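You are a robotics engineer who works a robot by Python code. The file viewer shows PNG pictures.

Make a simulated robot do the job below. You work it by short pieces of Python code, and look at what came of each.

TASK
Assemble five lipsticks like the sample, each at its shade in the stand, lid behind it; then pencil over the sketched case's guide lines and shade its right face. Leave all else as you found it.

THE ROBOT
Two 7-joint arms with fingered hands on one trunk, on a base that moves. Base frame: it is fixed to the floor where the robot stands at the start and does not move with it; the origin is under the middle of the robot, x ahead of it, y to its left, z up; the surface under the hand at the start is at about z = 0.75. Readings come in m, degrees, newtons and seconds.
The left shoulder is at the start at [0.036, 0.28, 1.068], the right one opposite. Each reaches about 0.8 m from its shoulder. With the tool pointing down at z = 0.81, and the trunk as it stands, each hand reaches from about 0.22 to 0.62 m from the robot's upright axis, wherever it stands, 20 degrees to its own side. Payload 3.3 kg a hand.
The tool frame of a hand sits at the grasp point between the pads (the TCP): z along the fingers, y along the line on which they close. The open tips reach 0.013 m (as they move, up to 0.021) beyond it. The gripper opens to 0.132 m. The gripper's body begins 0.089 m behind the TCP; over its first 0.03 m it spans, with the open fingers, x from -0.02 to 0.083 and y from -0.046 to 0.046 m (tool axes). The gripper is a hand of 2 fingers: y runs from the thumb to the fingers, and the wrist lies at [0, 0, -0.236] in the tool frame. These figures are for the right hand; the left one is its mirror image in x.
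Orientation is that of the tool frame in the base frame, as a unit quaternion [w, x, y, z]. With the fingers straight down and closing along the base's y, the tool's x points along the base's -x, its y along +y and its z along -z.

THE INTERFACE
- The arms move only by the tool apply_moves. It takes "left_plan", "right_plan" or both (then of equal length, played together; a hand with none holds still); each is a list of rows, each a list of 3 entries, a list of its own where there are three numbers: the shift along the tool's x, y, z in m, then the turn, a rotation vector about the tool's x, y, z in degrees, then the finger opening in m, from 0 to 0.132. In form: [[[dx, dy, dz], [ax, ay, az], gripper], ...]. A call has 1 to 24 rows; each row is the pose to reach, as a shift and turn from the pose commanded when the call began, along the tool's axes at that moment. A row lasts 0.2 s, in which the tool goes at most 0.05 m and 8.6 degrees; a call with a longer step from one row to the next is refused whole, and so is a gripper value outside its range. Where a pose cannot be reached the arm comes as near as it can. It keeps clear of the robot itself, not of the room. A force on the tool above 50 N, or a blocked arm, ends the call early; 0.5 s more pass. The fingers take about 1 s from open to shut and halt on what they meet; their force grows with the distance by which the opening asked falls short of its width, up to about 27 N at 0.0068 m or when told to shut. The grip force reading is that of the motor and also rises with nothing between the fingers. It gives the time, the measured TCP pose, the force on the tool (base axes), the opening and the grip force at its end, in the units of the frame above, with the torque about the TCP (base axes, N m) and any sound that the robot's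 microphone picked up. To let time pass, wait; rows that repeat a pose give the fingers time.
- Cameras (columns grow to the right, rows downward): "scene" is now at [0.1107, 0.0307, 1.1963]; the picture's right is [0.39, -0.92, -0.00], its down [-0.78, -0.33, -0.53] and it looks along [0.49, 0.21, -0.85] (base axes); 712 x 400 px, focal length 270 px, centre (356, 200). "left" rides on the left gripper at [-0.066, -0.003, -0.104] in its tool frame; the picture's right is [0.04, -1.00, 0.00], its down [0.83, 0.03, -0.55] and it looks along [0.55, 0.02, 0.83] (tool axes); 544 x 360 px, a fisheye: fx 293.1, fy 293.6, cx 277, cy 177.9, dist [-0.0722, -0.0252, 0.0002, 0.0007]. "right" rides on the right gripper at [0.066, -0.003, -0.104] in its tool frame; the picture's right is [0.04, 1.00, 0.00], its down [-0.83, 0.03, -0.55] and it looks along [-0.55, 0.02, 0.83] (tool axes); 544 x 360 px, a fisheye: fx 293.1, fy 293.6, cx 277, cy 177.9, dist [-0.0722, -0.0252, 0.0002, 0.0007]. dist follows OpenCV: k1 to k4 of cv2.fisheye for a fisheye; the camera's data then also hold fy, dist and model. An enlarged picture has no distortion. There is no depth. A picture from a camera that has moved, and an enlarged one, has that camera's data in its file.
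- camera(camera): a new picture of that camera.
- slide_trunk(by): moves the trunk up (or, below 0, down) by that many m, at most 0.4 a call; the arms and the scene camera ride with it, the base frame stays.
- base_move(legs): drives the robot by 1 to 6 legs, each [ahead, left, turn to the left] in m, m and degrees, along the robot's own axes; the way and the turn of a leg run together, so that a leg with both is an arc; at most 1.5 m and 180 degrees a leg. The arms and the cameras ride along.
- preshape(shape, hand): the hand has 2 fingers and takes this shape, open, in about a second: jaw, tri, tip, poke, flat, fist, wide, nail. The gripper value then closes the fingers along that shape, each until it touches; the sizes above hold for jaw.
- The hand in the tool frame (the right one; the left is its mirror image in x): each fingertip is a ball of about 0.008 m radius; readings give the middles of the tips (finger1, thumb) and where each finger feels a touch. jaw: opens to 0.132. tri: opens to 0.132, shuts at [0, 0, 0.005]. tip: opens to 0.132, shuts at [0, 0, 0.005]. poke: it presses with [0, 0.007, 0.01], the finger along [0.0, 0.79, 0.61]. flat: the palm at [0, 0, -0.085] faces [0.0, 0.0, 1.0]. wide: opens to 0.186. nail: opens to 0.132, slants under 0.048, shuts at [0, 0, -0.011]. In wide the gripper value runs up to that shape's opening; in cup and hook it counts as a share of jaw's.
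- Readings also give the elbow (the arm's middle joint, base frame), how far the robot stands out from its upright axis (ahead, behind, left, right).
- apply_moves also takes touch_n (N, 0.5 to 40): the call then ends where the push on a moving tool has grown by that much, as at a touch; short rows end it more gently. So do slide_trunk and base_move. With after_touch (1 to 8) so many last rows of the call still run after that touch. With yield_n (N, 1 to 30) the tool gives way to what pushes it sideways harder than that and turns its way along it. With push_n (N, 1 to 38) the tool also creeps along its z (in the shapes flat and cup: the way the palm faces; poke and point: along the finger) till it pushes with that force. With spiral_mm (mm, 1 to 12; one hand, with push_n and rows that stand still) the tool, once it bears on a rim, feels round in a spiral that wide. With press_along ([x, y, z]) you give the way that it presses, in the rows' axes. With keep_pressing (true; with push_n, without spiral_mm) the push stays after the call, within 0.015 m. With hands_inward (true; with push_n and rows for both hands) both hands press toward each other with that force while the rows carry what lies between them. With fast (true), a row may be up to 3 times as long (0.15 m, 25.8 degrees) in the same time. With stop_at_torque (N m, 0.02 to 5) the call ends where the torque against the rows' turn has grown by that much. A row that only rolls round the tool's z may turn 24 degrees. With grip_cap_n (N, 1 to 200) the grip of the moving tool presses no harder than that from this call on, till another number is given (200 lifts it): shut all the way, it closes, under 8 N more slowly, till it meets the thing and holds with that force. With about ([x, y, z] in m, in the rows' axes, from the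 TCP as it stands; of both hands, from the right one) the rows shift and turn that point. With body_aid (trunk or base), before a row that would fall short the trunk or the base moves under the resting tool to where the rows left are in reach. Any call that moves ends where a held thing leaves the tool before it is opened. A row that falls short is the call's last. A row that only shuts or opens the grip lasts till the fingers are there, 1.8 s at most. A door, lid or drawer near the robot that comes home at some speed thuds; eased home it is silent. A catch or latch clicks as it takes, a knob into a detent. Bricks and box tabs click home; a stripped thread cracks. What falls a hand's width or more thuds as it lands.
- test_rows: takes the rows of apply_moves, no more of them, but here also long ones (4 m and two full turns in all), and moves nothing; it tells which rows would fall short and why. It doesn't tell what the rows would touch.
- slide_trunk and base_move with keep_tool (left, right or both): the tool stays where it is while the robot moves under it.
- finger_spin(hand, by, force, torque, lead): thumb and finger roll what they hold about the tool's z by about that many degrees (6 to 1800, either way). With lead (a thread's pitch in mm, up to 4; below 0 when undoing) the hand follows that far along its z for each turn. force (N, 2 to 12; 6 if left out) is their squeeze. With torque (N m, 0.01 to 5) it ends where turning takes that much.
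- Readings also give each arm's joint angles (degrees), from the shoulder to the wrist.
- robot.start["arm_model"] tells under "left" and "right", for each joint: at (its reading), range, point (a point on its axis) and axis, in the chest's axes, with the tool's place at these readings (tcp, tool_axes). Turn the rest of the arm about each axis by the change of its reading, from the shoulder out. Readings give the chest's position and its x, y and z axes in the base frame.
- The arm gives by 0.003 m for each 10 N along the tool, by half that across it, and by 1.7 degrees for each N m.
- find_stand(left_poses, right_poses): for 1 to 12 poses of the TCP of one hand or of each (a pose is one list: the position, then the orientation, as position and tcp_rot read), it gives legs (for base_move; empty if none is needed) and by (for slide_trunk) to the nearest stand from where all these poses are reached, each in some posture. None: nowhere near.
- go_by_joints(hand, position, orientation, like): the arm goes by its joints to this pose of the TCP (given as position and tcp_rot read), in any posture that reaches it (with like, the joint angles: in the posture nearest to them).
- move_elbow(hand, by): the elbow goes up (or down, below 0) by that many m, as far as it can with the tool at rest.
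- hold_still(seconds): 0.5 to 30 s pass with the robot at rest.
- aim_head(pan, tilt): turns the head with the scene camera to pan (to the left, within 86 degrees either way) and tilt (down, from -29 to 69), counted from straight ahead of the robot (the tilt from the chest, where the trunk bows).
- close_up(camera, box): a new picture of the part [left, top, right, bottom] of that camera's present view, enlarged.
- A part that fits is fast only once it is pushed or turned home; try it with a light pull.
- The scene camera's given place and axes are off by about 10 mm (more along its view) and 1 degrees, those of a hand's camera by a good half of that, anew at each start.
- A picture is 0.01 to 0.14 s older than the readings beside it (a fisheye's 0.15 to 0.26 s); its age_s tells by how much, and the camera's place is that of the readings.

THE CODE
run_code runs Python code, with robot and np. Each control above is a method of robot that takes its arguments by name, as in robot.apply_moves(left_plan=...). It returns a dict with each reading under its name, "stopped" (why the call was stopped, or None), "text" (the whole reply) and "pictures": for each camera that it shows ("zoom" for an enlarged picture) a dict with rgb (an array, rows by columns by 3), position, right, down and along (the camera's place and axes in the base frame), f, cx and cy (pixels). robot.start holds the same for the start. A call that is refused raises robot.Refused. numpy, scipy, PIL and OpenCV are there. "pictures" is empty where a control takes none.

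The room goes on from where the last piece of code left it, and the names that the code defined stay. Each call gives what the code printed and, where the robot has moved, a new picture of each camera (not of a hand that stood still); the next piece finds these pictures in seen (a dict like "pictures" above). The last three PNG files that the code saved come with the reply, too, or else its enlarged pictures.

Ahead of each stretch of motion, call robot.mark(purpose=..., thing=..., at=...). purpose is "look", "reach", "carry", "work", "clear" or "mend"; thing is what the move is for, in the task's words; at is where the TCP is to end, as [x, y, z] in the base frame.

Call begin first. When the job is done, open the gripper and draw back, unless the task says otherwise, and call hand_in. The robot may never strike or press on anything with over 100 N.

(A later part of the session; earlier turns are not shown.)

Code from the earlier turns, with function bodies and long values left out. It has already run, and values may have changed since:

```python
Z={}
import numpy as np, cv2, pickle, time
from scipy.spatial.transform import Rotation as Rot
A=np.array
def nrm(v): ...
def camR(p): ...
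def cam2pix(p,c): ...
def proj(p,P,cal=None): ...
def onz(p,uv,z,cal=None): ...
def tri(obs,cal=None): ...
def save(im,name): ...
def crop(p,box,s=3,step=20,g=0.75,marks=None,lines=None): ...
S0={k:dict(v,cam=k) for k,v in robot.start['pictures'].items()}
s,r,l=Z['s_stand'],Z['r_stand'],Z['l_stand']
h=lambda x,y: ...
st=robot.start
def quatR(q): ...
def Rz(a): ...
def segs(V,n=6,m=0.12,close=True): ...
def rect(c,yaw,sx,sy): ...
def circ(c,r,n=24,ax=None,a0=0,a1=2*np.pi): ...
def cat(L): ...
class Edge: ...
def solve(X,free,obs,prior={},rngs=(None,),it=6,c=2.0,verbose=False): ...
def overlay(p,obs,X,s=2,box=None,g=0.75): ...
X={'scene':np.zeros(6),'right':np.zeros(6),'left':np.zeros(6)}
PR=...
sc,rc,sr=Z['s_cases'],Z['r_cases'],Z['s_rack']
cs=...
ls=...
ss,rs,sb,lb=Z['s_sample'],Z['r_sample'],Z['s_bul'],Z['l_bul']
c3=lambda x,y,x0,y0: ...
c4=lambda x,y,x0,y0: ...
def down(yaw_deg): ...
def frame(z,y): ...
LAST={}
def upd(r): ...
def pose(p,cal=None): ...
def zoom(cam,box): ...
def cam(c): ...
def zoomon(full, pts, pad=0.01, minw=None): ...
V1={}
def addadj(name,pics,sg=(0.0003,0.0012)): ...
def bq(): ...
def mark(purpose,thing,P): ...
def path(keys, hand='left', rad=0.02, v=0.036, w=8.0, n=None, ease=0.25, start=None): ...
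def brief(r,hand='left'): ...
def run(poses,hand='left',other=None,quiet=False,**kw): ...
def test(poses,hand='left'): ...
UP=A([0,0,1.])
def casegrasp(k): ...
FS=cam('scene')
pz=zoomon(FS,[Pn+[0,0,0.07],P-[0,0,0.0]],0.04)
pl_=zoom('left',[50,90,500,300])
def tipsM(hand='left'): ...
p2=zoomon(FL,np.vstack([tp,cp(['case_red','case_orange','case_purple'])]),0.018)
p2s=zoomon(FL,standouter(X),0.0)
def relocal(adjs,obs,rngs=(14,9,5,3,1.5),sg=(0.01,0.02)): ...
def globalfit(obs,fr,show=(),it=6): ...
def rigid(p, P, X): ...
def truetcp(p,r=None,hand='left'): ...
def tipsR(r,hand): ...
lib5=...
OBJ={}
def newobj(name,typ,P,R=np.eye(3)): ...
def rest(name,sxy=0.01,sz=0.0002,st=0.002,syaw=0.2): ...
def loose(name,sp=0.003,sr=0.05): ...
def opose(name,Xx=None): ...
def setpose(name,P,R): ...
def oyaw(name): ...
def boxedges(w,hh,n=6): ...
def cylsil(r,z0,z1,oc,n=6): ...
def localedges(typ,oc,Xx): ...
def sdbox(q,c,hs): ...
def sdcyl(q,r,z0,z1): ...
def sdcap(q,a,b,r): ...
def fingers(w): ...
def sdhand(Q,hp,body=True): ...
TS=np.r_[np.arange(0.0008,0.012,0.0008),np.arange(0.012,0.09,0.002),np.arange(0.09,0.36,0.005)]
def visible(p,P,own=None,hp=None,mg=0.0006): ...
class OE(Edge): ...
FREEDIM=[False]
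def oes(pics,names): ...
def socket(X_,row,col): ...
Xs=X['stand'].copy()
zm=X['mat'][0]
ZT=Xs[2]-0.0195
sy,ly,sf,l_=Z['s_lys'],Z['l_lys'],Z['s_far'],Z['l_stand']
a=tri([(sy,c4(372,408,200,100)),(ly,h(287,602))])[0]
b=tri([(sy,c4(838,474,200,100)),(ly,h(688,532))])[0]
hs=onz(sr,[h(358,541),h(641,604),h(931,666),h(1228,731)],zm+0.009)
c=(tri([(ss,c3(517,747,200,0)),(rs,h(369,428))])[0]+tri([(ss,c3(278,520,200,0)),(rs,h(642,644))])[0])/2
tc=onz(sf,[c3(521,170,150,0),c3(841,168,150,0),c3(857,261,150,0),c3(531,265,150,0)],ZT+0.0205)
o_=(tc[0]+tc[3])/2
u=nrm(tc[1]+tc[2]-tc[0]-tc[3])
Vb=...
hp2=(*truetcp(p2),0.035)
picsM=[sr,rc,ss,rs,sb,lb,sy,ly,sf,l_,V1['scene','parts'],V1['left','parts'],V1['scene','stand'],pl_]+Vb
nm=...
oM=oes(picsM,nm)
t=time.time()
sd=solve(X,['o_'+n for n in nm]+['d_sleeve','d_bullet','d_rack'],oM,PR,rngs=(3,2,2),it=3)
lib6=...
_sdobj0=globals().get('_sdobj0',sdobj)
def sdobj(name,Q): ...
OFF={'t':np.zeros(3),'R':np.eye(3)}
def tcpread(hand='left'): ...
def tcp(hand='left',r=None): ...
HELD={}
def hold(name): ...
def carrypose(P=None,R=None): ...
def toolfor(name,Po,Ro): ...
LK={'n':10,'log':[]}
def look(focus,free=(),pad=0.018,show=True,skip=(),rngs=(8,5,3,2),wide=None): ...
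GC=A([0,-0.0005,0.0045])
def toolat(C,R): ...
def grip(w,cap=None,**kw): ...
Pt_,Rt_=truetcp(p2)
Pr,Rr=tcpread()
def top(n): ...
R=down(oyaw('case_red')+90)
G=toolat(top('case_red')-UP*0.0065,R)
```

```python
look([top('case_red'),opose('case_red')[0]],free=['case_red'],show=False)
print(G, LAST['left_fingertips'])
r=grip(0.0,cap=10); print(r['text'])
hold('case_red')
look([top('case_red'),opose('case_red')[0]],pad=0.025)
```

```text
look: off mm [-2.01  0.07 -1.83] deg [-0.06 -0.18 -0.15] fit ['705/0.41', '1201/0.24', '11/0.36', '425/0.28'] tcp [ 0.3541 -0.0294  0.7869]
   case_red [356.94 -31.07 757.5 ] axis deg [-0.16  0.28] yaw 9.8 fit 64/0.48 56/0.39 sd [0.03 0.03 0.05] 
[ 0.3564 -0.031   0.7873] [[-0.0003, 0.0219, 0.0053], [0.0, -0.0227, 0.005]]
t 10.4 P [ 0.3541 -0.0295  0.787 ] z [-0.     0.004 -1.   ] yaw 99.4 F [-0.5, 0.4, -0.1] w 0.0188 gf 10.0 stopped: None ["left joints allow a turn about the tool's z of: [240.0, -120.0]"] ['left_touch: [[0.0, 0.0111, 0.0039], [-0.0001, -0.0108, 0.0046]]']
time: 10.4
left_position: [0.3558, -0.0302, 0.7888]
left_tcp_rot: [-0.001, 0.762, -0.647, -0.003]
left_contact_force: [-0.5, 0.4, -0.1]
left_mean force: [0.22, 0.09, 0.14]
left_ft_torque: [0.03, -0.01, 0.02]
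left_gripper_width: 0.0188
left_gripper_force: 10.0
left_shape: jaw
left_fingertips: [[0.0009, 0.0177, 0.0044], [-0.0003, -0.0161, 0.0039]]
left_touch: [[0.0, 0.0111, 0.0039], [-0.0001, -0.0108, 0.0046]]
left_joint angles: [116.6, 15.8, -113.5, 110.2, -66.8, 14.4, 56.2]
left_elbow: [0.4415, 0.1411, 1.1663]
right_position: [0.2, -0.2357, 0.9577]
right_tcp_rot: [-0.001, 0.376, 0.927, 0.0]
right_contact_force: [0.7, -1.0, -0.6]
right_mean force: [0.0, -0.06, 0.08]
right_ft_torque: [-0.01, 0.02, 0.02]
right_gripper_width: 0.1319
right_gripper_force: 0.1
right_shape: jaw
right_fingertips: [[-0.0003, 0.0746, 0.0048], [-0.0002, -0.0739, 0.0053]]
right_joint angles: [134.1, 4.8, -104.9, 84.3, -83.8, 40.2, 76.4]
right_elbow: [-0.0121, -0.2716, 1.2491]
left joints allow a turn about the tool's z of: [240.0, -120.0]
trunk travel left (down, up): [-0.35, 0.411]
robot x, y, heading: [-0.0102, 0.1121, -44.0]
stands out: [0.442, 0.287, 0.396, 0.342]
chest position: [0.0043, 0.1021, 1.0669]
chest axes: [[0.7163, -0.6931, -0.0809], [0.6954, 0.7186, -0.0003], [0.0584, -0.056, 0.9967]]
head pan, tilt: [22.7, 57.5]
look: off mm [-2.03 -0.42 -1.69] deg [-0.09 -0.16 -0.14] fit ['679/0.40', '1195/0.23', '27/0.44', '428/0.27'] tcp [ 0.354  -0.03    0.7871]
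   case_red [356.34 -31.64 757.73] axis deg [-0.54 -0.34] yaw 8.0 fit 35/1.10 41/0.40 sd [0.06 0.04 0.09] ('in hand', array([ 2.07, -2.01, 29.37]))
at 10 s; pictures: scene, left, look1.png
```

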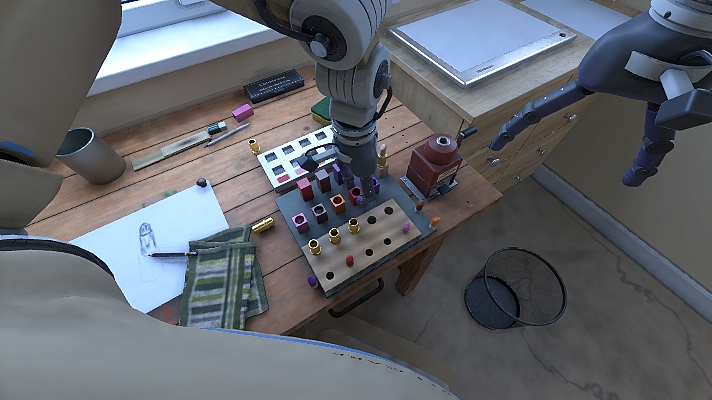

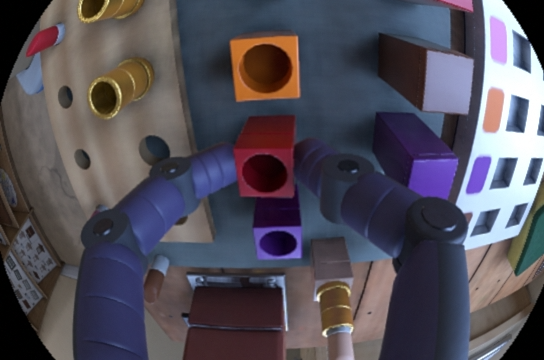

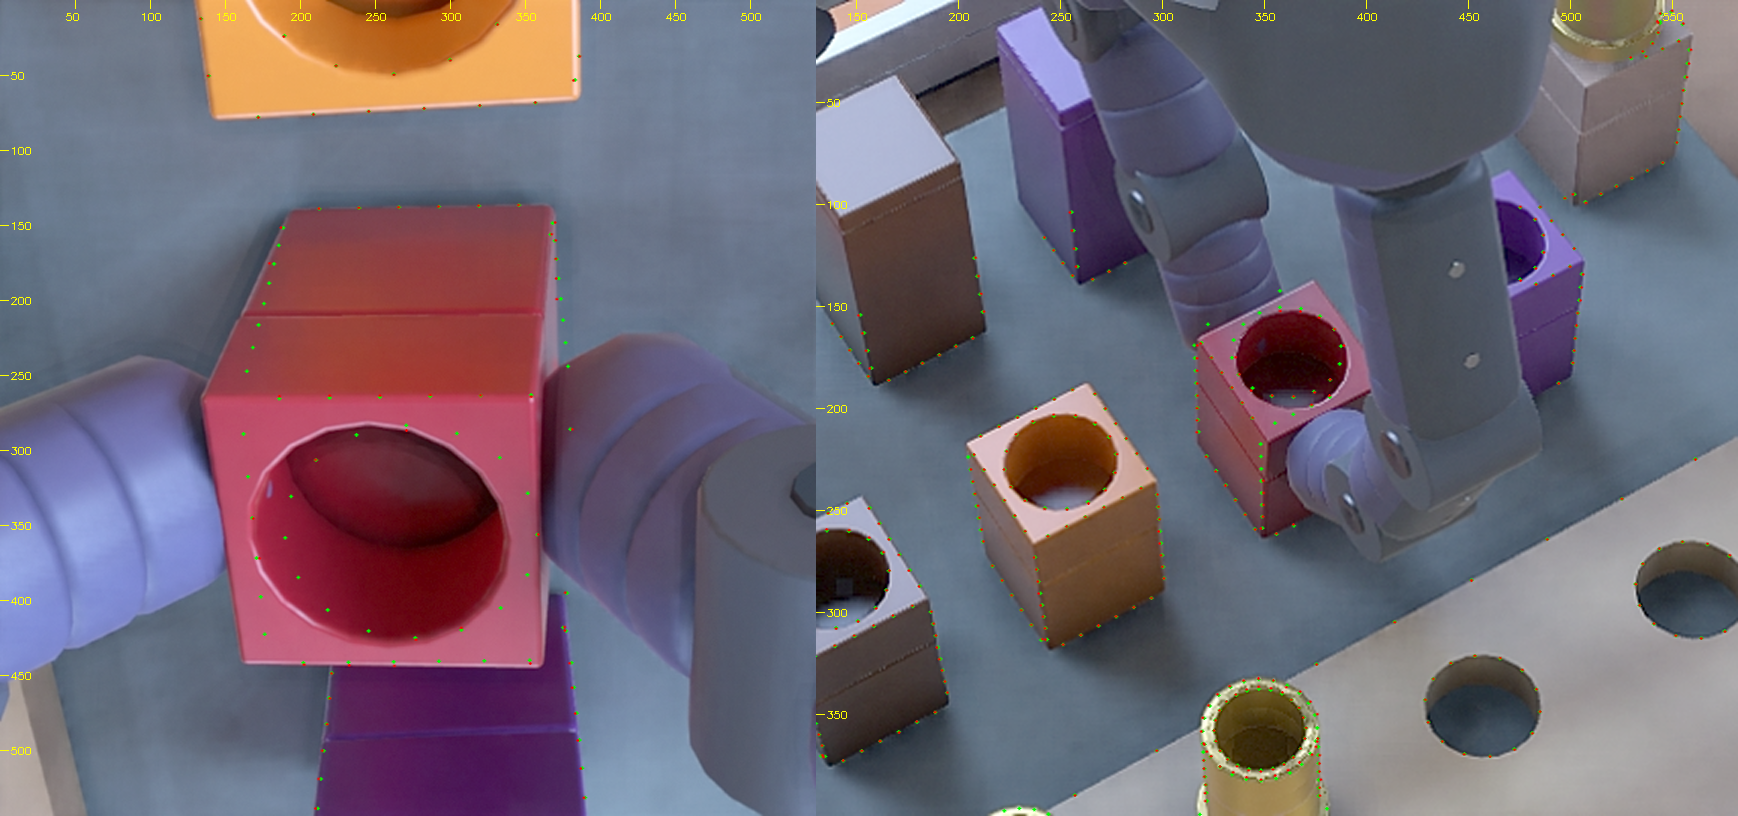

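```python
def fitobj(n,pics=None,starts=None,show=True):
    # several starting guesses, keep the one with most edge points that fit
    pics=pics or [LK['tl'],LK['ts']]; P0,R0_=opose(n); best=None; k='o_'+n
    Pt,Rt=tcp(); C=Pt+Rt@GC
    starts=starts or [(np.zeros(3),np.zeros(3))]
    for dv,rv in starts:
        Q=Rot.from_rotvec(rv).as_matrix(); setpose(n,C+Q@(P0-C)+dv,Q@R0_); loose(n,0.004,0.15)
        of=oes(pics,[n])
        for rg in (9,6,4,2):
            for o in of: o.measure(X,rg*(1.6 if o.p['cam']=='left' else 0.8)+0.5)
            solve(X,[k],of,PR,it=3,c=max(2,rg*0.8))
            if rg==6: of=oes(pics,[n])
        sd=solve(X,[k],of,PR,it=2); r=np.concatenate([o.res(X) for o in of]); sc_=np.exp(-r**2/4).sum()
        if best is None or sc_>best[0]: best=(sc_,opose(n),of,sum(o.vis.sum() for o in of))
    setpose(n,*best[1]); loose(n,0.002,0.05)
    if n in HELD: hold(n)
    LK['obs']=[o for o in LK['obs'] if o.obj!=n]+best[2]
    Po,Ro=opose(n); print('  fit',n,'score %.0f/%d'%(best[0],best[3]),(Po*1000).round(2),'axis deg',np.degrees(Ro[:2,2]).round(2),'yaw %.1f'%oyaw(n),('in hand',(HELD[n][0]*1000).round(2)) if n in HELD else '')
    if show: showlook()
def showlook():
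    a=overlay(LK['tl'],LK['obs'],X,s=1.5,g=0.7); b=overlay(LK['ts'],LK['obs'],X,s=2.04,box=[130,0,582,400],g=0.6)
    hh=min(a.shape[0],b.shape[0]); save(np.hstack([a[:hh],b[:hh]]),'look%d.png'%(LK['n']%3))
Pt,Rt=tcp()
fitobj('case_red',starts=[(Rt[:,1]*d,Rt[:,0]*a) for d in (0,0.002) for a in (-0.08,0,0.08)])
for e in LK['log']: print(e[0],e[2]*1000,e[3])
```

```text
fit case_red score 88/122 [356.79 -31.19 758.83] axis deg [-5.18 -0.77] yaw 9.5 ('in hand', array([ 1.69, -2.53, 28.28]))
[ 0.3569 -0.0314  0.8118] [-0.339  -0.8259 -1.0864] [119.8, 16.5, -112.1, 110.5, -67.8, 17.6, 56.5]
[ 0.3561 -0.0295  0.7887] [-2.0061  0.0735 -1.8341] [116.6, 15.8, -113.5, 110.2, -66.8, 14.4, 56.2]
[ 0.3561 -0.0296  0.7888] [-2.0316 -0.4167 -1.6925] [116.6, 15.8, -113.5, 110.2, -66.8, 14.4, 56.2]
at 10 s; pictures: look1.png
```

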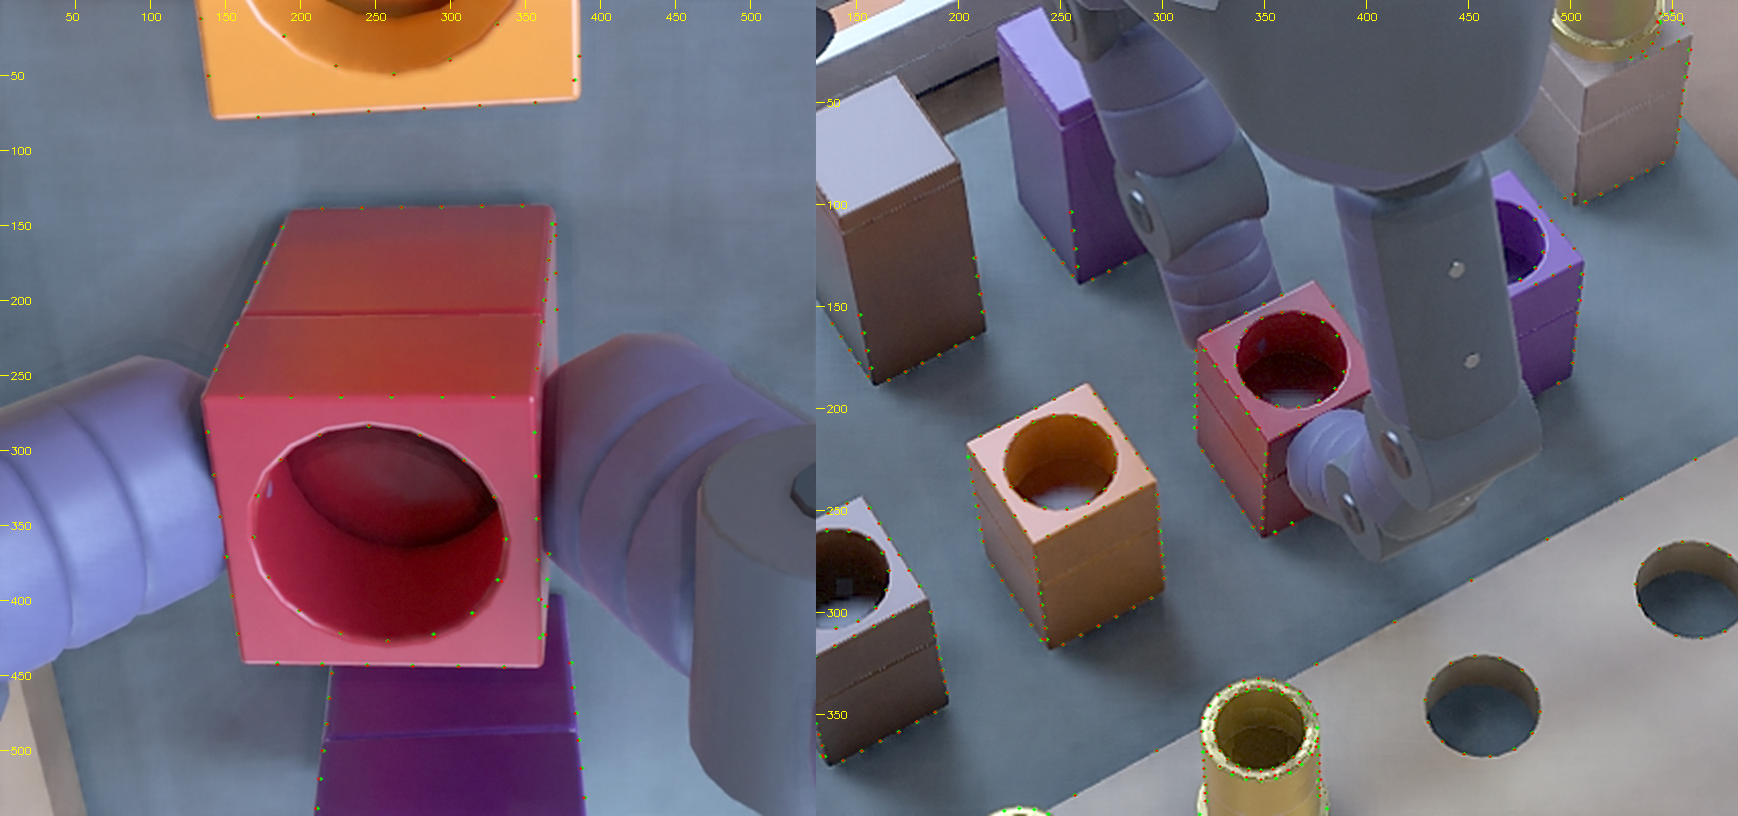

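```python
lib7 = r'''
def carry_to(name,Po,Ro,zc,thing,final=None,via=None,rad=None,**kw):
    # lift straight, cross at TCP height zc, come straight down till the part is at Po,Ro
    P0,R0_=tcp(); P1,R1=toolfor(name,Po,Ro)
    mark('carry',thing,P1 if final is None else toolfor(name,final,Ro)[0])
    keys=[([P0[0],P0[1],zc],R0_,None)]+(via or [])+[([P1[0],P1[1],zc],R1,None),(P1,R1,None)]
    up=zc-P0[2]; dn=zc-P1[2]
    rad=rad or [(min(0.02,up*0.4),0.025)]+[0.04]*len(via or [])+[(0.025,min(0.015,dn*0.4))]
    r=run(path(keys,rad=rad,v=0.03),**kw); carrypose(); return r
def reach_to(P1,R1,g,zc,thing,final,via=None,rad=None,up=None,other=None):
    P0,R0_=tcp(); mark('reach',thing,final)
    keys=[([P0[0],P0[1],zc],R0_,None)]+(via or [])+[([P1[0],P1[1],zc],R1,g),(P1,R1,g)]
    rad=rad or [(min(0.02,(zc-P0[2])*0.45),0.03)]+[0.04]*len(via or [])+[(0.03,min(0.015,(zc-P1[2])*0.45))]
    return run(path(keys,rad=rad,v=0.036))
def errof(name,Po,Ro=None,sym=90):
    P,R=opose(name); d=A(Po)-P; Rs=opose('stand')[1]
    print('  to go (stand axes) mm',(Rs.T@d*1000).round(2),'tilt',np.degrees(R[:2,2]).round(2),'' if Ro is None else 'turn %s'%np.degrees(Rot.from_matrix(Ro@R.T).as_rotvec()).round(2))
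'''
open('lib7.py','w').write(lib7); exec(lib7)
RS=opose('stand')[1]
S=socket(X,0,0)
r=carry_to('case_red',S+UP*0.005,RS,0.843,'red case',final=S-UP*0.012)
look([top('case_red'),S],pad=0.022); errof('case_red',S,RS)
```

```text
t 13.7 P [0.4801 0.0922 0.8023] z [-0.09  -0.012 -0.996] yaw 99.6 F [-0.1, -0.3, 0.4] w 0.0185 gf 9.9 stopped: None ["left joints allow a turn about the tool's z of: [200.0, -150.0]"] ['left_touch: [[-0.0003, 0.0114, 0.0039], [-0.0001, -0.0093, 0.0058]]']
look: off mm [-0.67 -0.78 -0.62] deg [ 0.03 -0.05 -0.14] fit ['675/0.22', '1604/0.20', '15/0.25', '343/0.30'] tcp [0.4814 0.0919 0.8034]
   case_red [479.92  90.36 775.6 ] axis deg [ 3.17 -0.56] yaw 10.7 fit 32/0.48 14/0.35 sd [0.04 0.06 0.11] ('in hand', array([ 1.4 , -0.83, 27.81]))
  to go (stand axes) mm [-0.8   1.25 -6.35] tilt [ 3.17 -0.56] turn [-0.58 -3.17 -0.78]
at 14 s; pictures: scene, left, look2.png
```

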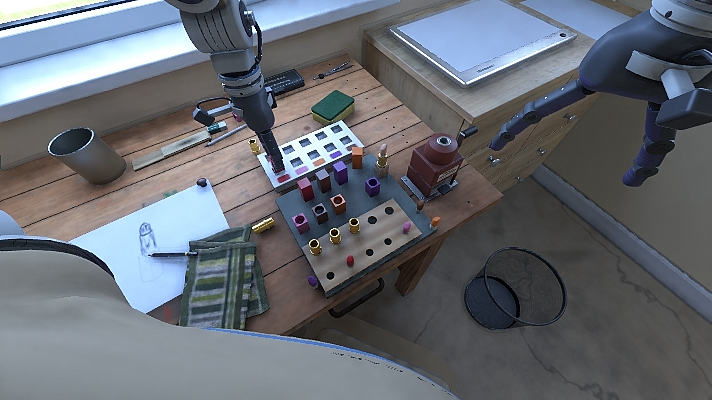

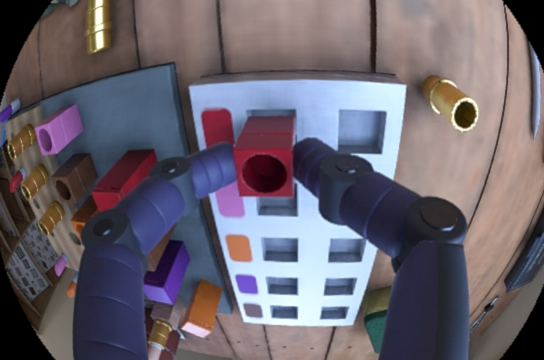

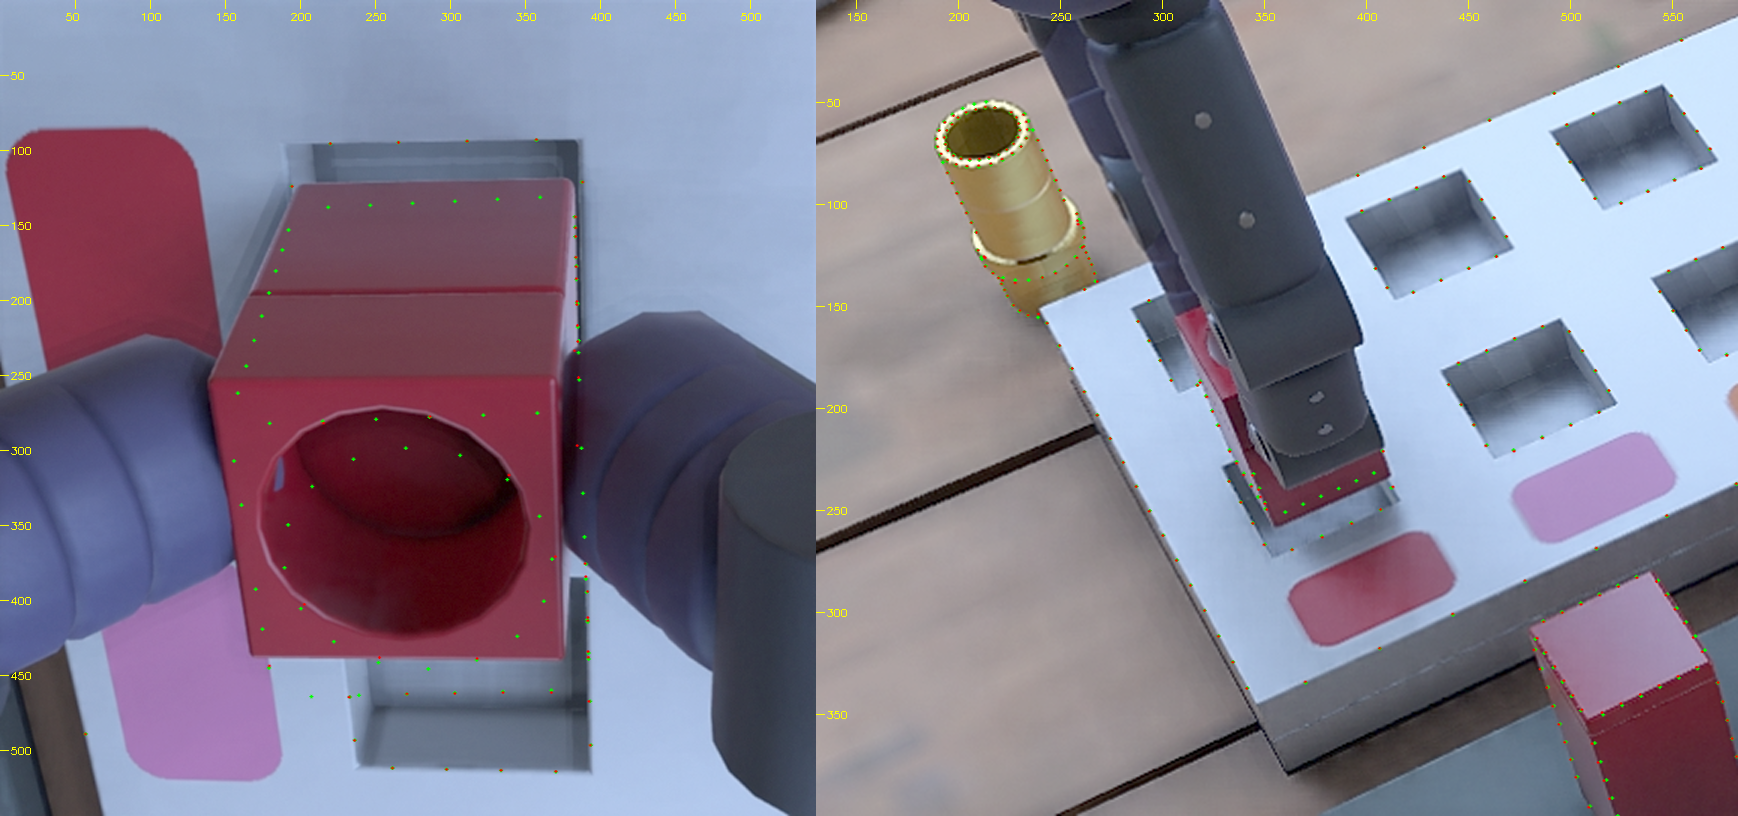

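```python
def mountof(p,r,hand='left'):
    R=quatR(r[hand+'_tcp_rot']); return R.T@(A(p['position'])-A(r[hand+'_position'])), R.T@camR(p)
print(*mountof(S0['left'],st)); print(*mountof(LK['FL'],LAST))
rr=robot.camera(camera='left'); print(rr.keys(),rr['text']); print({k:v for k,v in rr['pictures']['left'].items() if k!='rgb'})
print(LK['tl']['position'],LK['wl']['position'],LK['FL']['position'],LK['tl']['along'],LK['FL']['along'],LK['tl'].get('adj'),LK['FL'].get('adj'))
print(HELD, r['text'][:200])
```

```text
[-0.0666 -0.0022 -0.1052] [[ 0.0407  0.8316  0.5538]
 [-0.9992  0.035   0.021 ]
 [-0.0019 -0.5542  0.8324]]
[-0.0673 -0.0005 -0.104 ] [[ 0.0419  0.8326  0.5523]
 [-0.9991  0.0357  0.0221]
 [-0.0013 -0.5528  0.8333]]
dict_keys(['stopped', 'text', 'taken', 'pictures']) taken
{'position': array([0.4811, 0.1592, 0.9078]), 'right': array([ 0.988 ,  0.1245, -0.0919]), 'down': array([ 0.1546, -0.821 ,  0.5495]), 'along': array([-0.0071, -0.5572, -0.8304]), 'f': 293.1, 'cx': 277.0, 'cy': 177.9, 'fy': 293.6, 'dist': array([-0.0722, -0.0252,  0.0002,  0.0007]), 'model': 'fisheye', 'age_s': 0.175}
[0.4811 0.1592 0.9078] [0.4811 0.1592 0.9078] [0.4811 0.1592 0.9078] [-0.0071 -0.5572 -0.8304] [-0.0071 -0.5572 -0.8304] al14 al14
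{'case_red': (array([ 0.0014, -0.0008,  0.0278]), array([[-0.0182, -0.9997,  0.0135],
       [-0.9991,  0.0187,  0.0393],
       [-0.0396, -0.0128, -0.9991]]))} time: 13.7
left_position: [0.4822, 0.0917, 0.804]
left_tcp_rot: [0.034, 0.763, -0.645, -0.032]
left_contact_force: [-0.1, -0.3, 0.4]
left_ft_torque: [-0.01, -0.05, 0.01]
left_gripper_width: 0.0185
lef
at 14 s; pictures: none, as the robot has not moved
```

```python
o_,R_=pose(p2); MT=R_.T@(Pt_-o_); MR=R_.T@Rt_; print(MT,-MR.T@MT)
def truetcp(p,r=None,hand='left'):
    o,R=pose(p); return o+R@MT,R@MR
P_,R_=truetcp(LK['FL']); Pr,Rr=tcpread(); OFF['t']=P_-Pr; OFF['R']=R_@Rr.T; print(OFF['t'])
for k in ('wl','tl','ts','ws'): LK[k]['hp']=(P_,R_,0.0185)
setpose('case_red',S+UP*0.005,RS)
fitobj('case_red',starts=[(R_[:,1]*d+R_[:,0]*e,np.zeros(3)) for d in (-0.0015,0,0.0015) for e in (-0.0015,0,0.0015)])
errof('case_red',S,RS)
```

```text
[-0.0039 -0.0037  0.1075] [-0.0558 -0.0072 -0.0917]
[-0.002  -0.0004 -0.0017]
  fit case_red score 51/88 [479.75  90.96 773.52] axis deg [0.24 0.42] yaw 10.1 ('in hand', array([ 1.34, -1.94, 28.67]))
  to go (stand axes) mm [-0.73  0.63 -4.28] tilt [0.24 0.42] turn [ 0.42 -0.24 -0.27]
at 14 s; pictures: look2.png
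```

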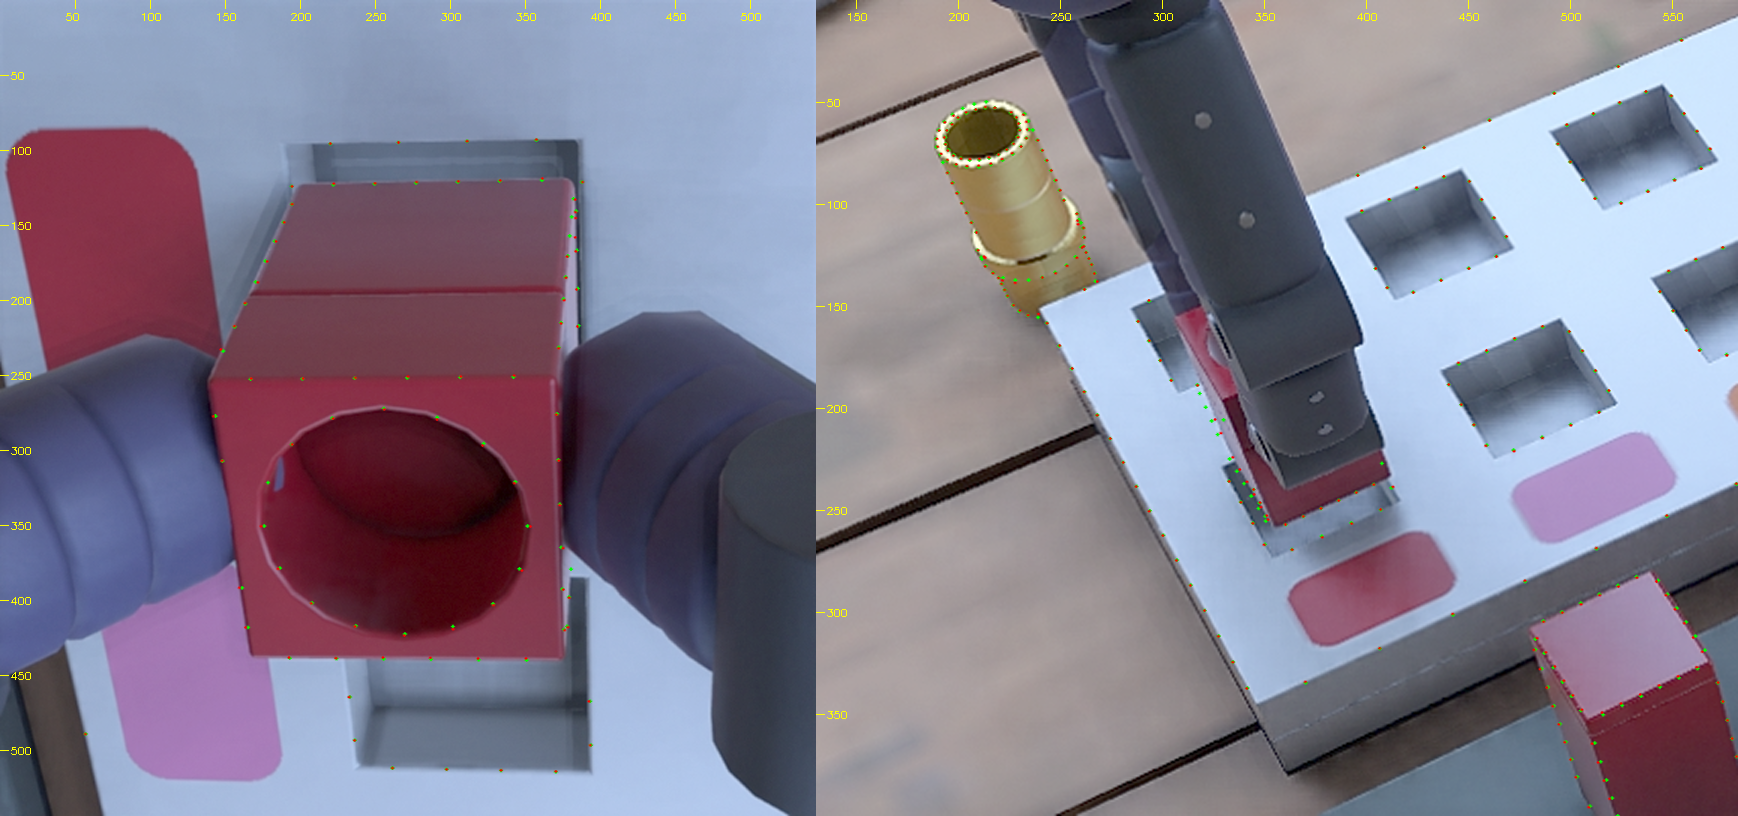

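```python
def wire(p,n):
    P,R=opose(n); t=OBJ[n]['typ']; d=X['d_'+t]
    if t in('case','lid'):
        T=P+rect([0,0,d[1]],0,d[0],d[0])@R.T; B=P+rect([0,0,0],0,d[0],d[0])@R.T
        return [proj(p,np.vstack([T,T[:1]])),proj(p,np.vstack([B,B[:1]]))]+[proj(p,[T[i],B[i]]) for i in range(4)]
ts=LK['ts']
save(np.hstack([crop(ts,[290,140,440,290],s=6,step=20,g=0.6),crop(ts,[290,140,440,290],s=6,step=20,g=0.6,lines=wire(ts,'case_red'))]),'a.png')
print(X['d_case'])
```

```text
[0.0206 0.0317 0.0083]
at 14 s; pictures: a.png
```

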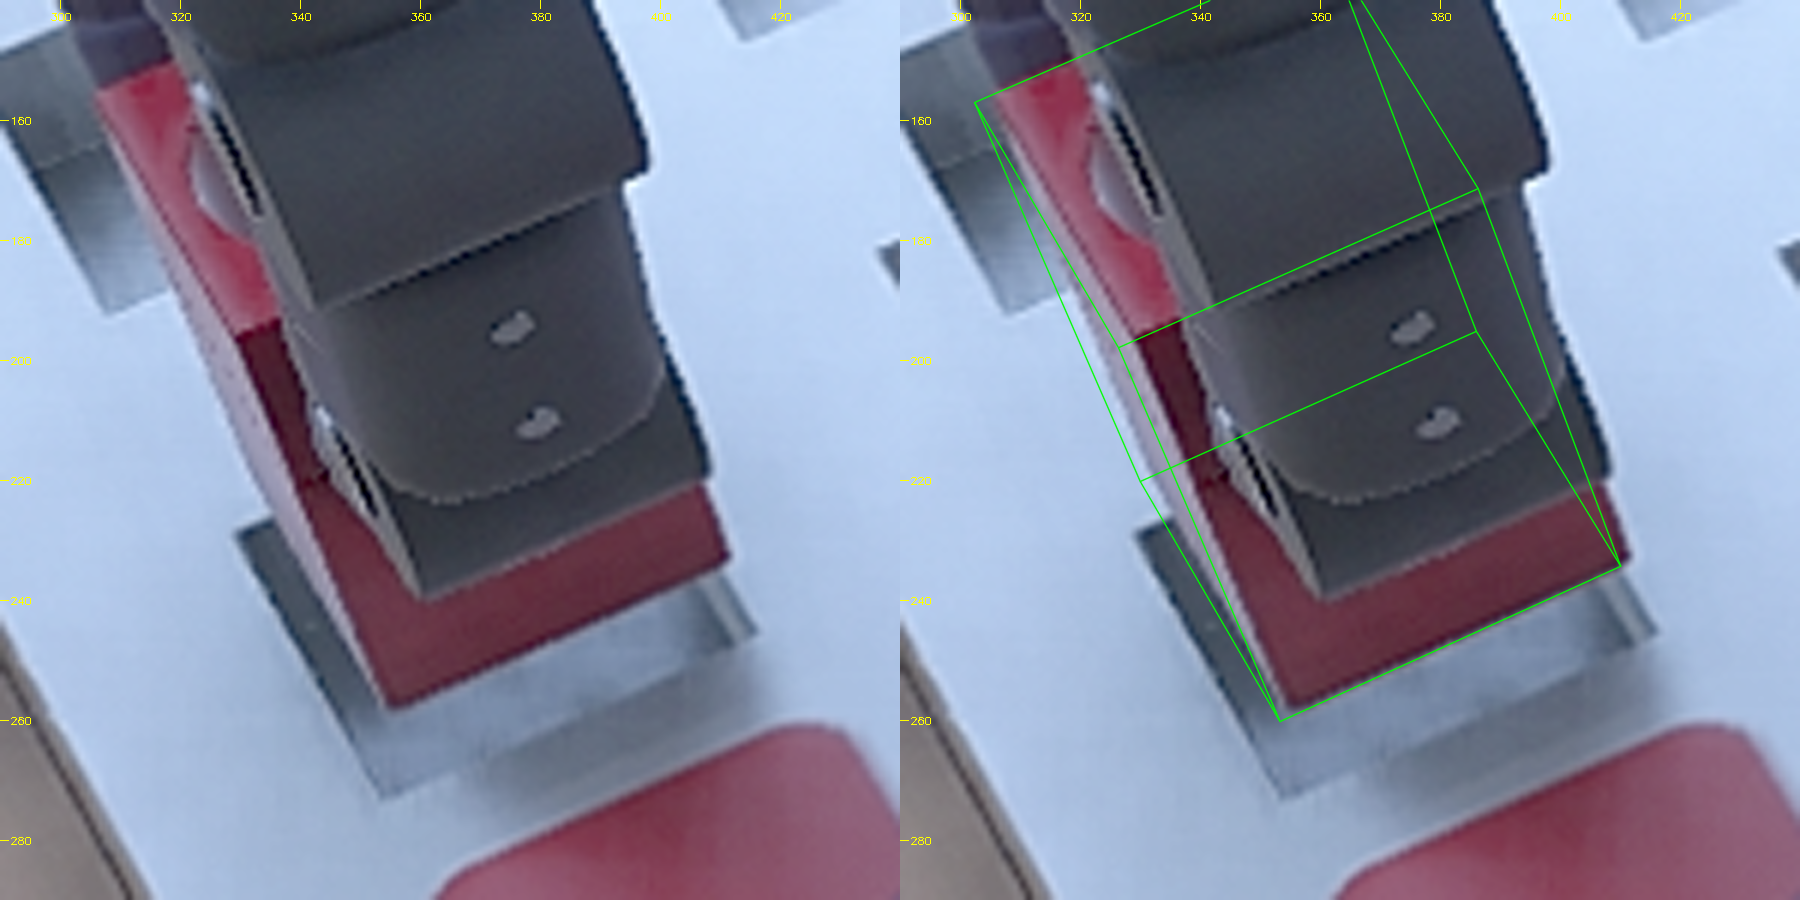

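```python
X['i_left']=np.zeros(3); X['i_scene']=np.zeros(3); X['i_right']=np.zeros(3); X['i_px']=np.zeros(2)
def proj(p,P,cal=None):
    Xx=cal if cal is not None else X
    o,R=pose(p,cal); c=(np.atleast_2d(P)-o)@R; k=Xx['i_'+p['cam']]
    rr=(c[:,0]**2+c[:,1]**2)/np.maximum((c**2).sum(1),1e-12)
    c=c*np.stack([1+k[0]+k[2]*rr,1+k[0]+k[1]+k[2]*rr,np.ones(len(c))],1)
    return cam2pix(p,c)+Xx['i_px']
for k in ('i_left','i_scene','i_right'): PR[k]=(0,0.02)
PR['i_px']=(0,1.0)
al,asn=LK['FL']['adj'],LK['FS']['adj']
Xb={k:v.copy() for k,v in X.items()}
stat=[o for o in LK['obs'] if o.obj!='case_red']
def rms(L): r=np.concatenate([o.res(X)*o.sig for o in L]); return round(float(np.median(np.abs(r))),3),round(float(np.log1p((r/1.2)**2).sum()),1)
print('before',[rms([o for o in stat if o.p is LK[k]]) for k in('wl','tl','ws','ts')])
sd=solve(X,[al,asn,'i_left','i_scene','i_px'],stat,PR,it=5)
print('after',[rms([o for o in stat if o.p is LK[k]]) for k in('wl','tl','ws','ts')]); print({k:(X[k],sd[k]) for k in sd})
save(overlay(LK['wl'],stat,X,s=3),'a.png')
for k in Xb: X[k]=Xb[k].copy()
```

```text
before [(0.216, 94.5), (0.252, 1.0), (0.205, 250.2), (0.301, 50.6)]
after [(0.209, 91.0), (0.202, 0.7), (0.201, 248.0), (0.308, 49.8)]
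{'al14': (array([-0.0007, -0.0008, -0.0007, -0.0003, -0.0015, -0.0018]), array([0.0001, 0.0002, 0.0002, 0.0009, 0.0006, 0.0003])), 'as14': (array([-0.0006, -0.0004,  0.0011,  0.0009, -0.0001, -0.0008]), array([0.0006, 0.0003, 0.0006, 0.0005, 0.0006, 0.0002])), 'i_left': (array([-0.0008,  0.0013, -0.0006]), array([0.0018, 0.0007, 0.002 ])), 'i_scene': (array([ 0.0025,  0.0003, -0.0032]), array([0.0016, 0.0006, 0.0029])), 'i_px': (array([0.1422, 0.0801]), array([0.0561, 0.0577]))}
at 14 s; pictures: a.png
```

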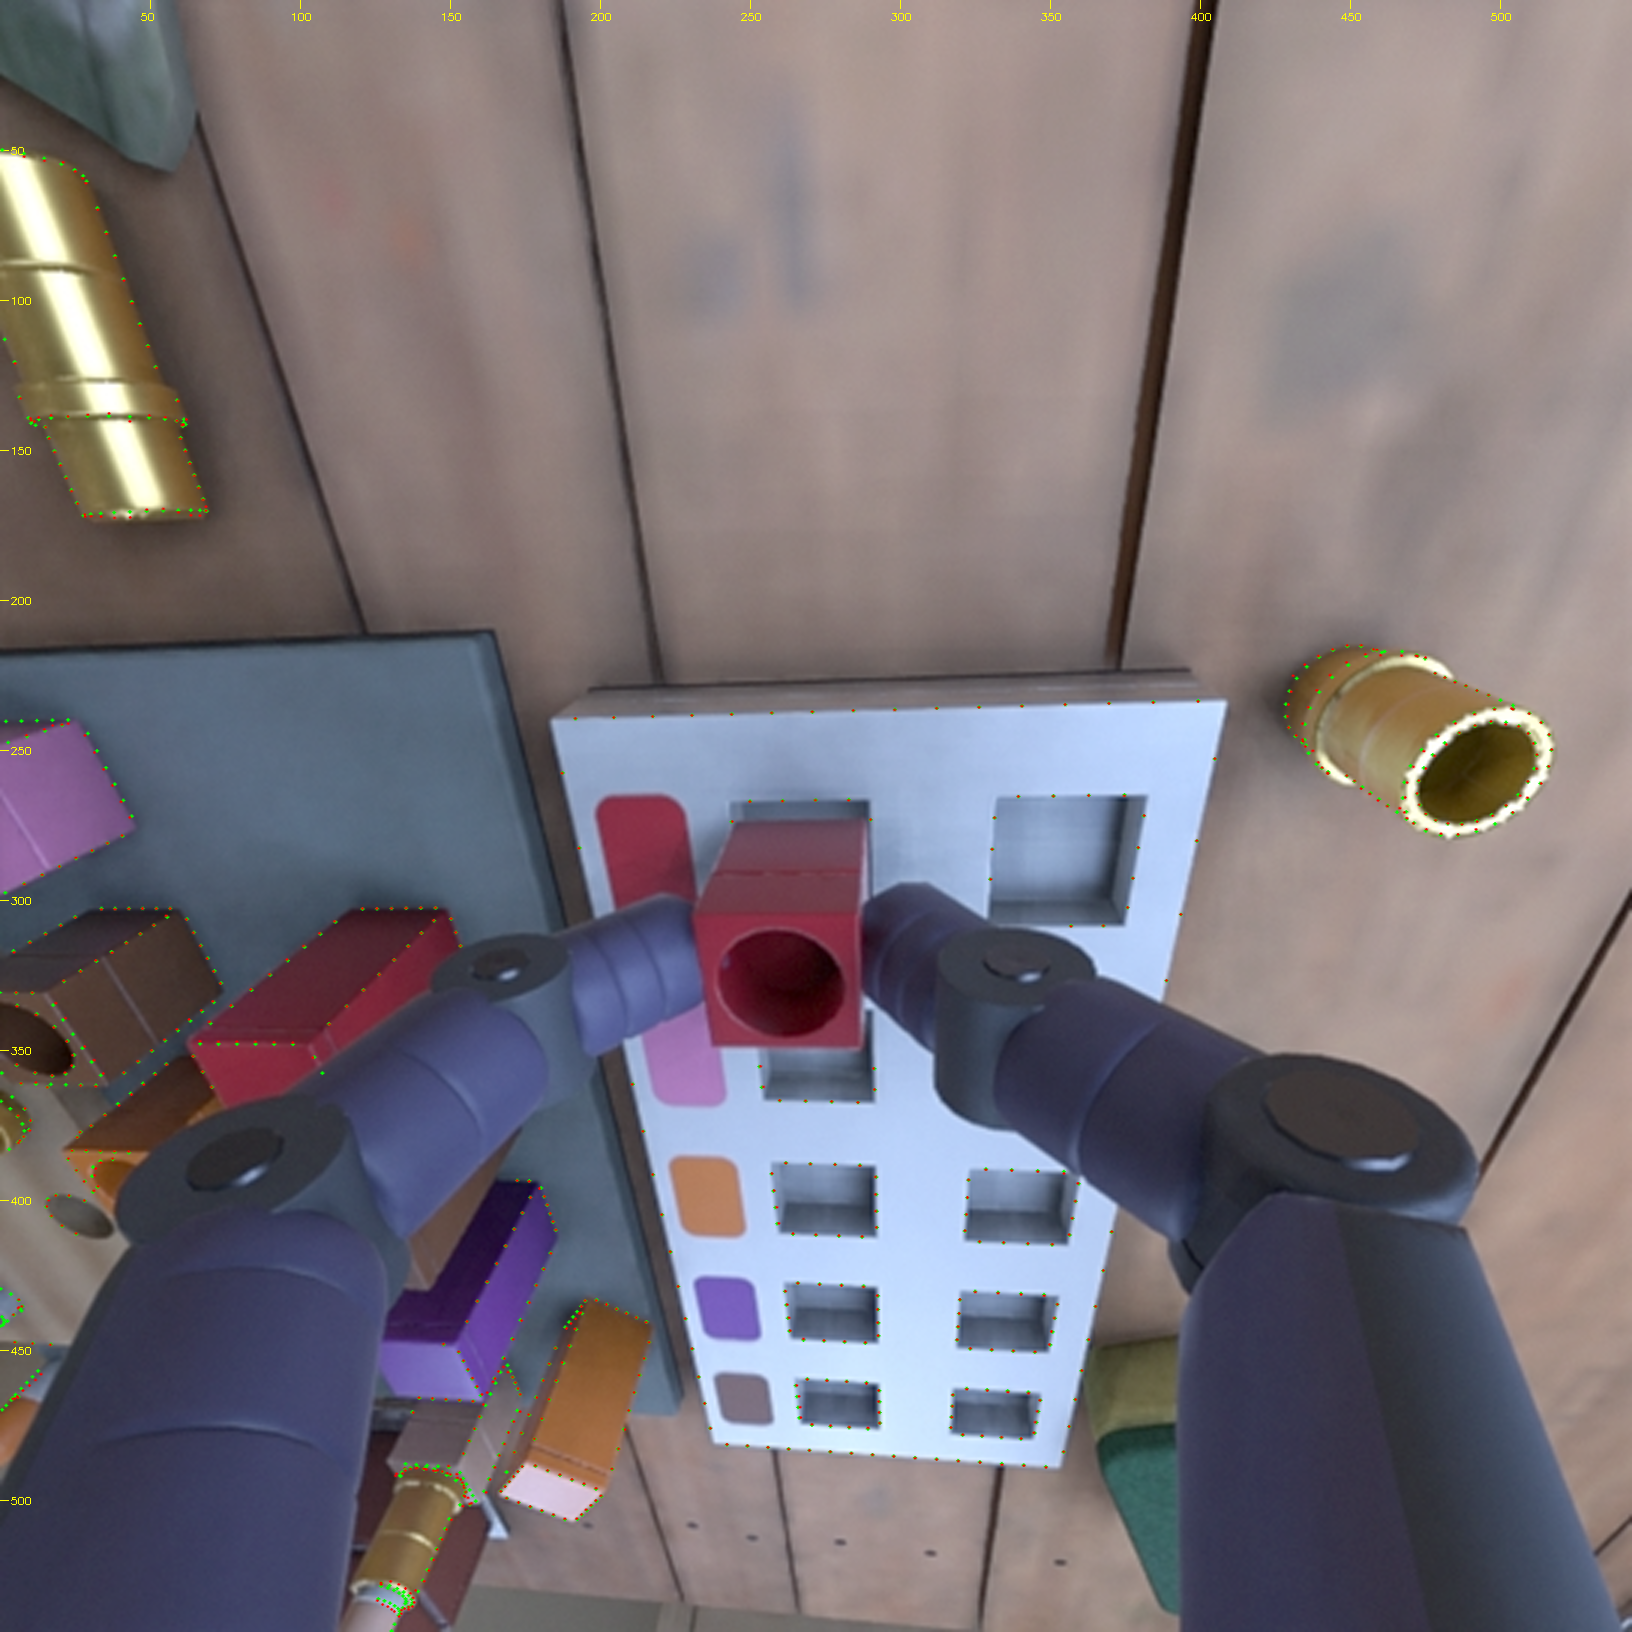

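```python
def proj(p,P,cal=None):
    o,R=pose(p,cal); return cam2pix(p,(np.atleast_2d(P)-o)@R)
def sdhand(Q,hp,body=True):
    P,R,w=hp; q=(Q-P)@R; d=np.full(q.shape[:-1],1.0)
    for F in fingers(w):
        for a,b,r in zip(F[:-1],F[1:],(0.0082,0.0086,0.0095)): d=np.minimum(d,sdcap(q,a,b,r))
        for c,r,hl in ((F[1],0.0085,0.009),(F[2],0.0105,0.0102)):
            u=q-c; d=np.minimum(d,sdcyl(u[...,[1,2,0]],r,-hl,hl))
    if body:
        d=np.minimum(d,sdbox(q,A([0,0,-0.115]),A([0.012,0.036,0.018]))-0.01); d=np.minimum(d,sdcap(q,A([0,0,-0.16]),A([0,0,-0.27]),0.04)); d=np.minimum(d,sdbox(q,A([-0.05,0,-0.11]),A([0.03,0.015,0.015])))
    return d+0.0005
ts,tl=LK['ts'],LK['tl']
def corner(n,i,z):
    def f(Xx):
        P,R=opose(n,Xx); d=Xx['d_case']; return P+R@rect([0,0,z*d[1]],0,d[0],d[0])[i]
    return f
man=[Pt(ts,corner('case_red',1,0),(355.2,258.2),0.2),Pt(ts,corner('case_red',2,0),(411.7,233),0.2),Pt(ts,corner('case_red',1,1),(329.3,195.5),0.2),Pt(ts,corner('case_red',0,1),(306,155.3),0.2)]
loose('case_red',0.004,0.1); of=oes([tl],['case_red'])
for o in of: o.measure(X,3)
solve(X,['o_case_red'],of+man,PR,it=5,c=50); print(opose('case_red')[0],[o.res(X).round(1)*0.2 for o in man])
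of=oes([tl,ts],['case_red']); 
for o in of: o.measure(X,4 if o.p is tl else 1.5)
solve(X,['o_case_red'],of,PR,it=5,verbose=True); errof('case_red',S,RS)
FREEDIM[0]=True; PR['d_case']=(X['d_case'].copy(),0.0005); d0=X['d_case'].copy()
solve(X,['o_case_red','d_case'],of,PR,it=5,verbose=True); errof('case_red',S,RS); print(X['d_case']*1000,d0*1000)
FREEDIM[0]=False
save(np.hstack([crop(tl,[70,90,420,460],s=2.5,step=0,g=0.7,lines=wire(tl,'case_red'))[:900],crop(ts,[290,140,440,290],s=6,step=20,g=0.6,lines=wire(ts,'case_red'))]),'a.png')
save(overlay(tl,of,X,s=4,box=[70,90,420,460]),'b.png')
```

```text
Traceback (most recent call last):
  File "code45", line 18, in <module>
    man=[Pt(ts,corner('case_red',1,0),(355.2,258.2),0.2),Pt(ts,corner('case_red',2,0),(411.7,233),0.2),Pt(ts,corner('case_red',1,1),(329.3,195.5),0.2),Pt(ts,corner('case_red',0,1),(306,155.3),0.2)]
         ~~^^^^^^^^^^^^^^^^^^^^^^^^^^^^^^^^^^^^^^^^^^^^^
TypeError: 'numpy.ndarray' object is not callable
at 14 s; pictures: none, as the robot has not moved
```

```python
class PtO:
    def __init__(s,p,fn,uv,sig=1.0,name=''):
        s.p,s.fn,s.obs,s.sig,s.name=p,fn,np.atleast_2d(A(uv,float)),sig,name; s.ok=np.ones(len(s.obs),bool)
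    def measure(s,X,rng): pass
    def res(s,X): return (proj(s.p,s.fn(X),X)-s.obs).ravel()/s.sig
man=[PtO(ts,corner('case_red',1,0),(355.2,258.2),0.2),PtO(ts,corner('case_red',2,0),(411.7,233),0.2),PtO(ts,corner('case_red',1,1),(329.3,195.5),0.2),PtO(ts,corner('case_red',0,1),(306,155.3),0.2)]
loose('case_red',0.004,0.1); of=oes([tl],['case_red'])
for o in of: o.measure(X,3)
solve(X,['o_case_red'],of+man,PR,it=5,c=50); print(opose('case_red')[0],[(o.res(X)*0.2).round(1) for o in man])
of=oes([tl,ts],['case_red']); 
for o in of: o.measure(X,4 if o.p is tl else 1.5)
solve(X,['o_case_red'],of,PR,it=5,verbose=True); errof('case_red',S,RS)
FREEDIM[0]=True; PR['d_case']=(X['d_case'].copy(),0.0005); d0=X['d_case'].copy()
solve(X,['o_case_red','d_case'],of,PR,it=5,verbose=True); errof('case_red',S,RS); print(X['d_case']*1000,d0*1000)
FREEDIM[0]=False
save(np.hstack([crop(tl,[70,90,420,460],s=2.5,step=0,g=0.7,lines=wire(tl,'case_red'))[:900],crop(ts,[290,140,440,290],s=6,step=20,g=0.6,lines=wire(ts,'case_red'))]),'a.png')
save(overlay(tl,of,X,s=4,box=[70,90,420,460]),'b.png')
```

```text
[0.4798 0.0908 0.7733] [array([-1.1,  2.2]), array([-0.9,  1.4]), array([-1.9,  2.6]), array([-2.8,  2. ])]
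   case_red left 68 med px 0.89
   case_red scene 31 med px 1.13
  to go (stand axes) mm [-0.69  0.79 -4.06] tilt [0.22 0.43] turn [ 0.43 -0.22 -0.23]
   case_red left 68 med px 0.77
   case_red scene 31 med px 0.62
  to go (stand axes) mm [-0.66  1.04 -3.53] tilt [0.12 0.1 ] turn [ 0.1  -0.12 -0.32]
[20.8577 31.5822  8.4246] [20.6273 31.6929  8.2843]
at 14 s; pictures: a.png, b.png
```

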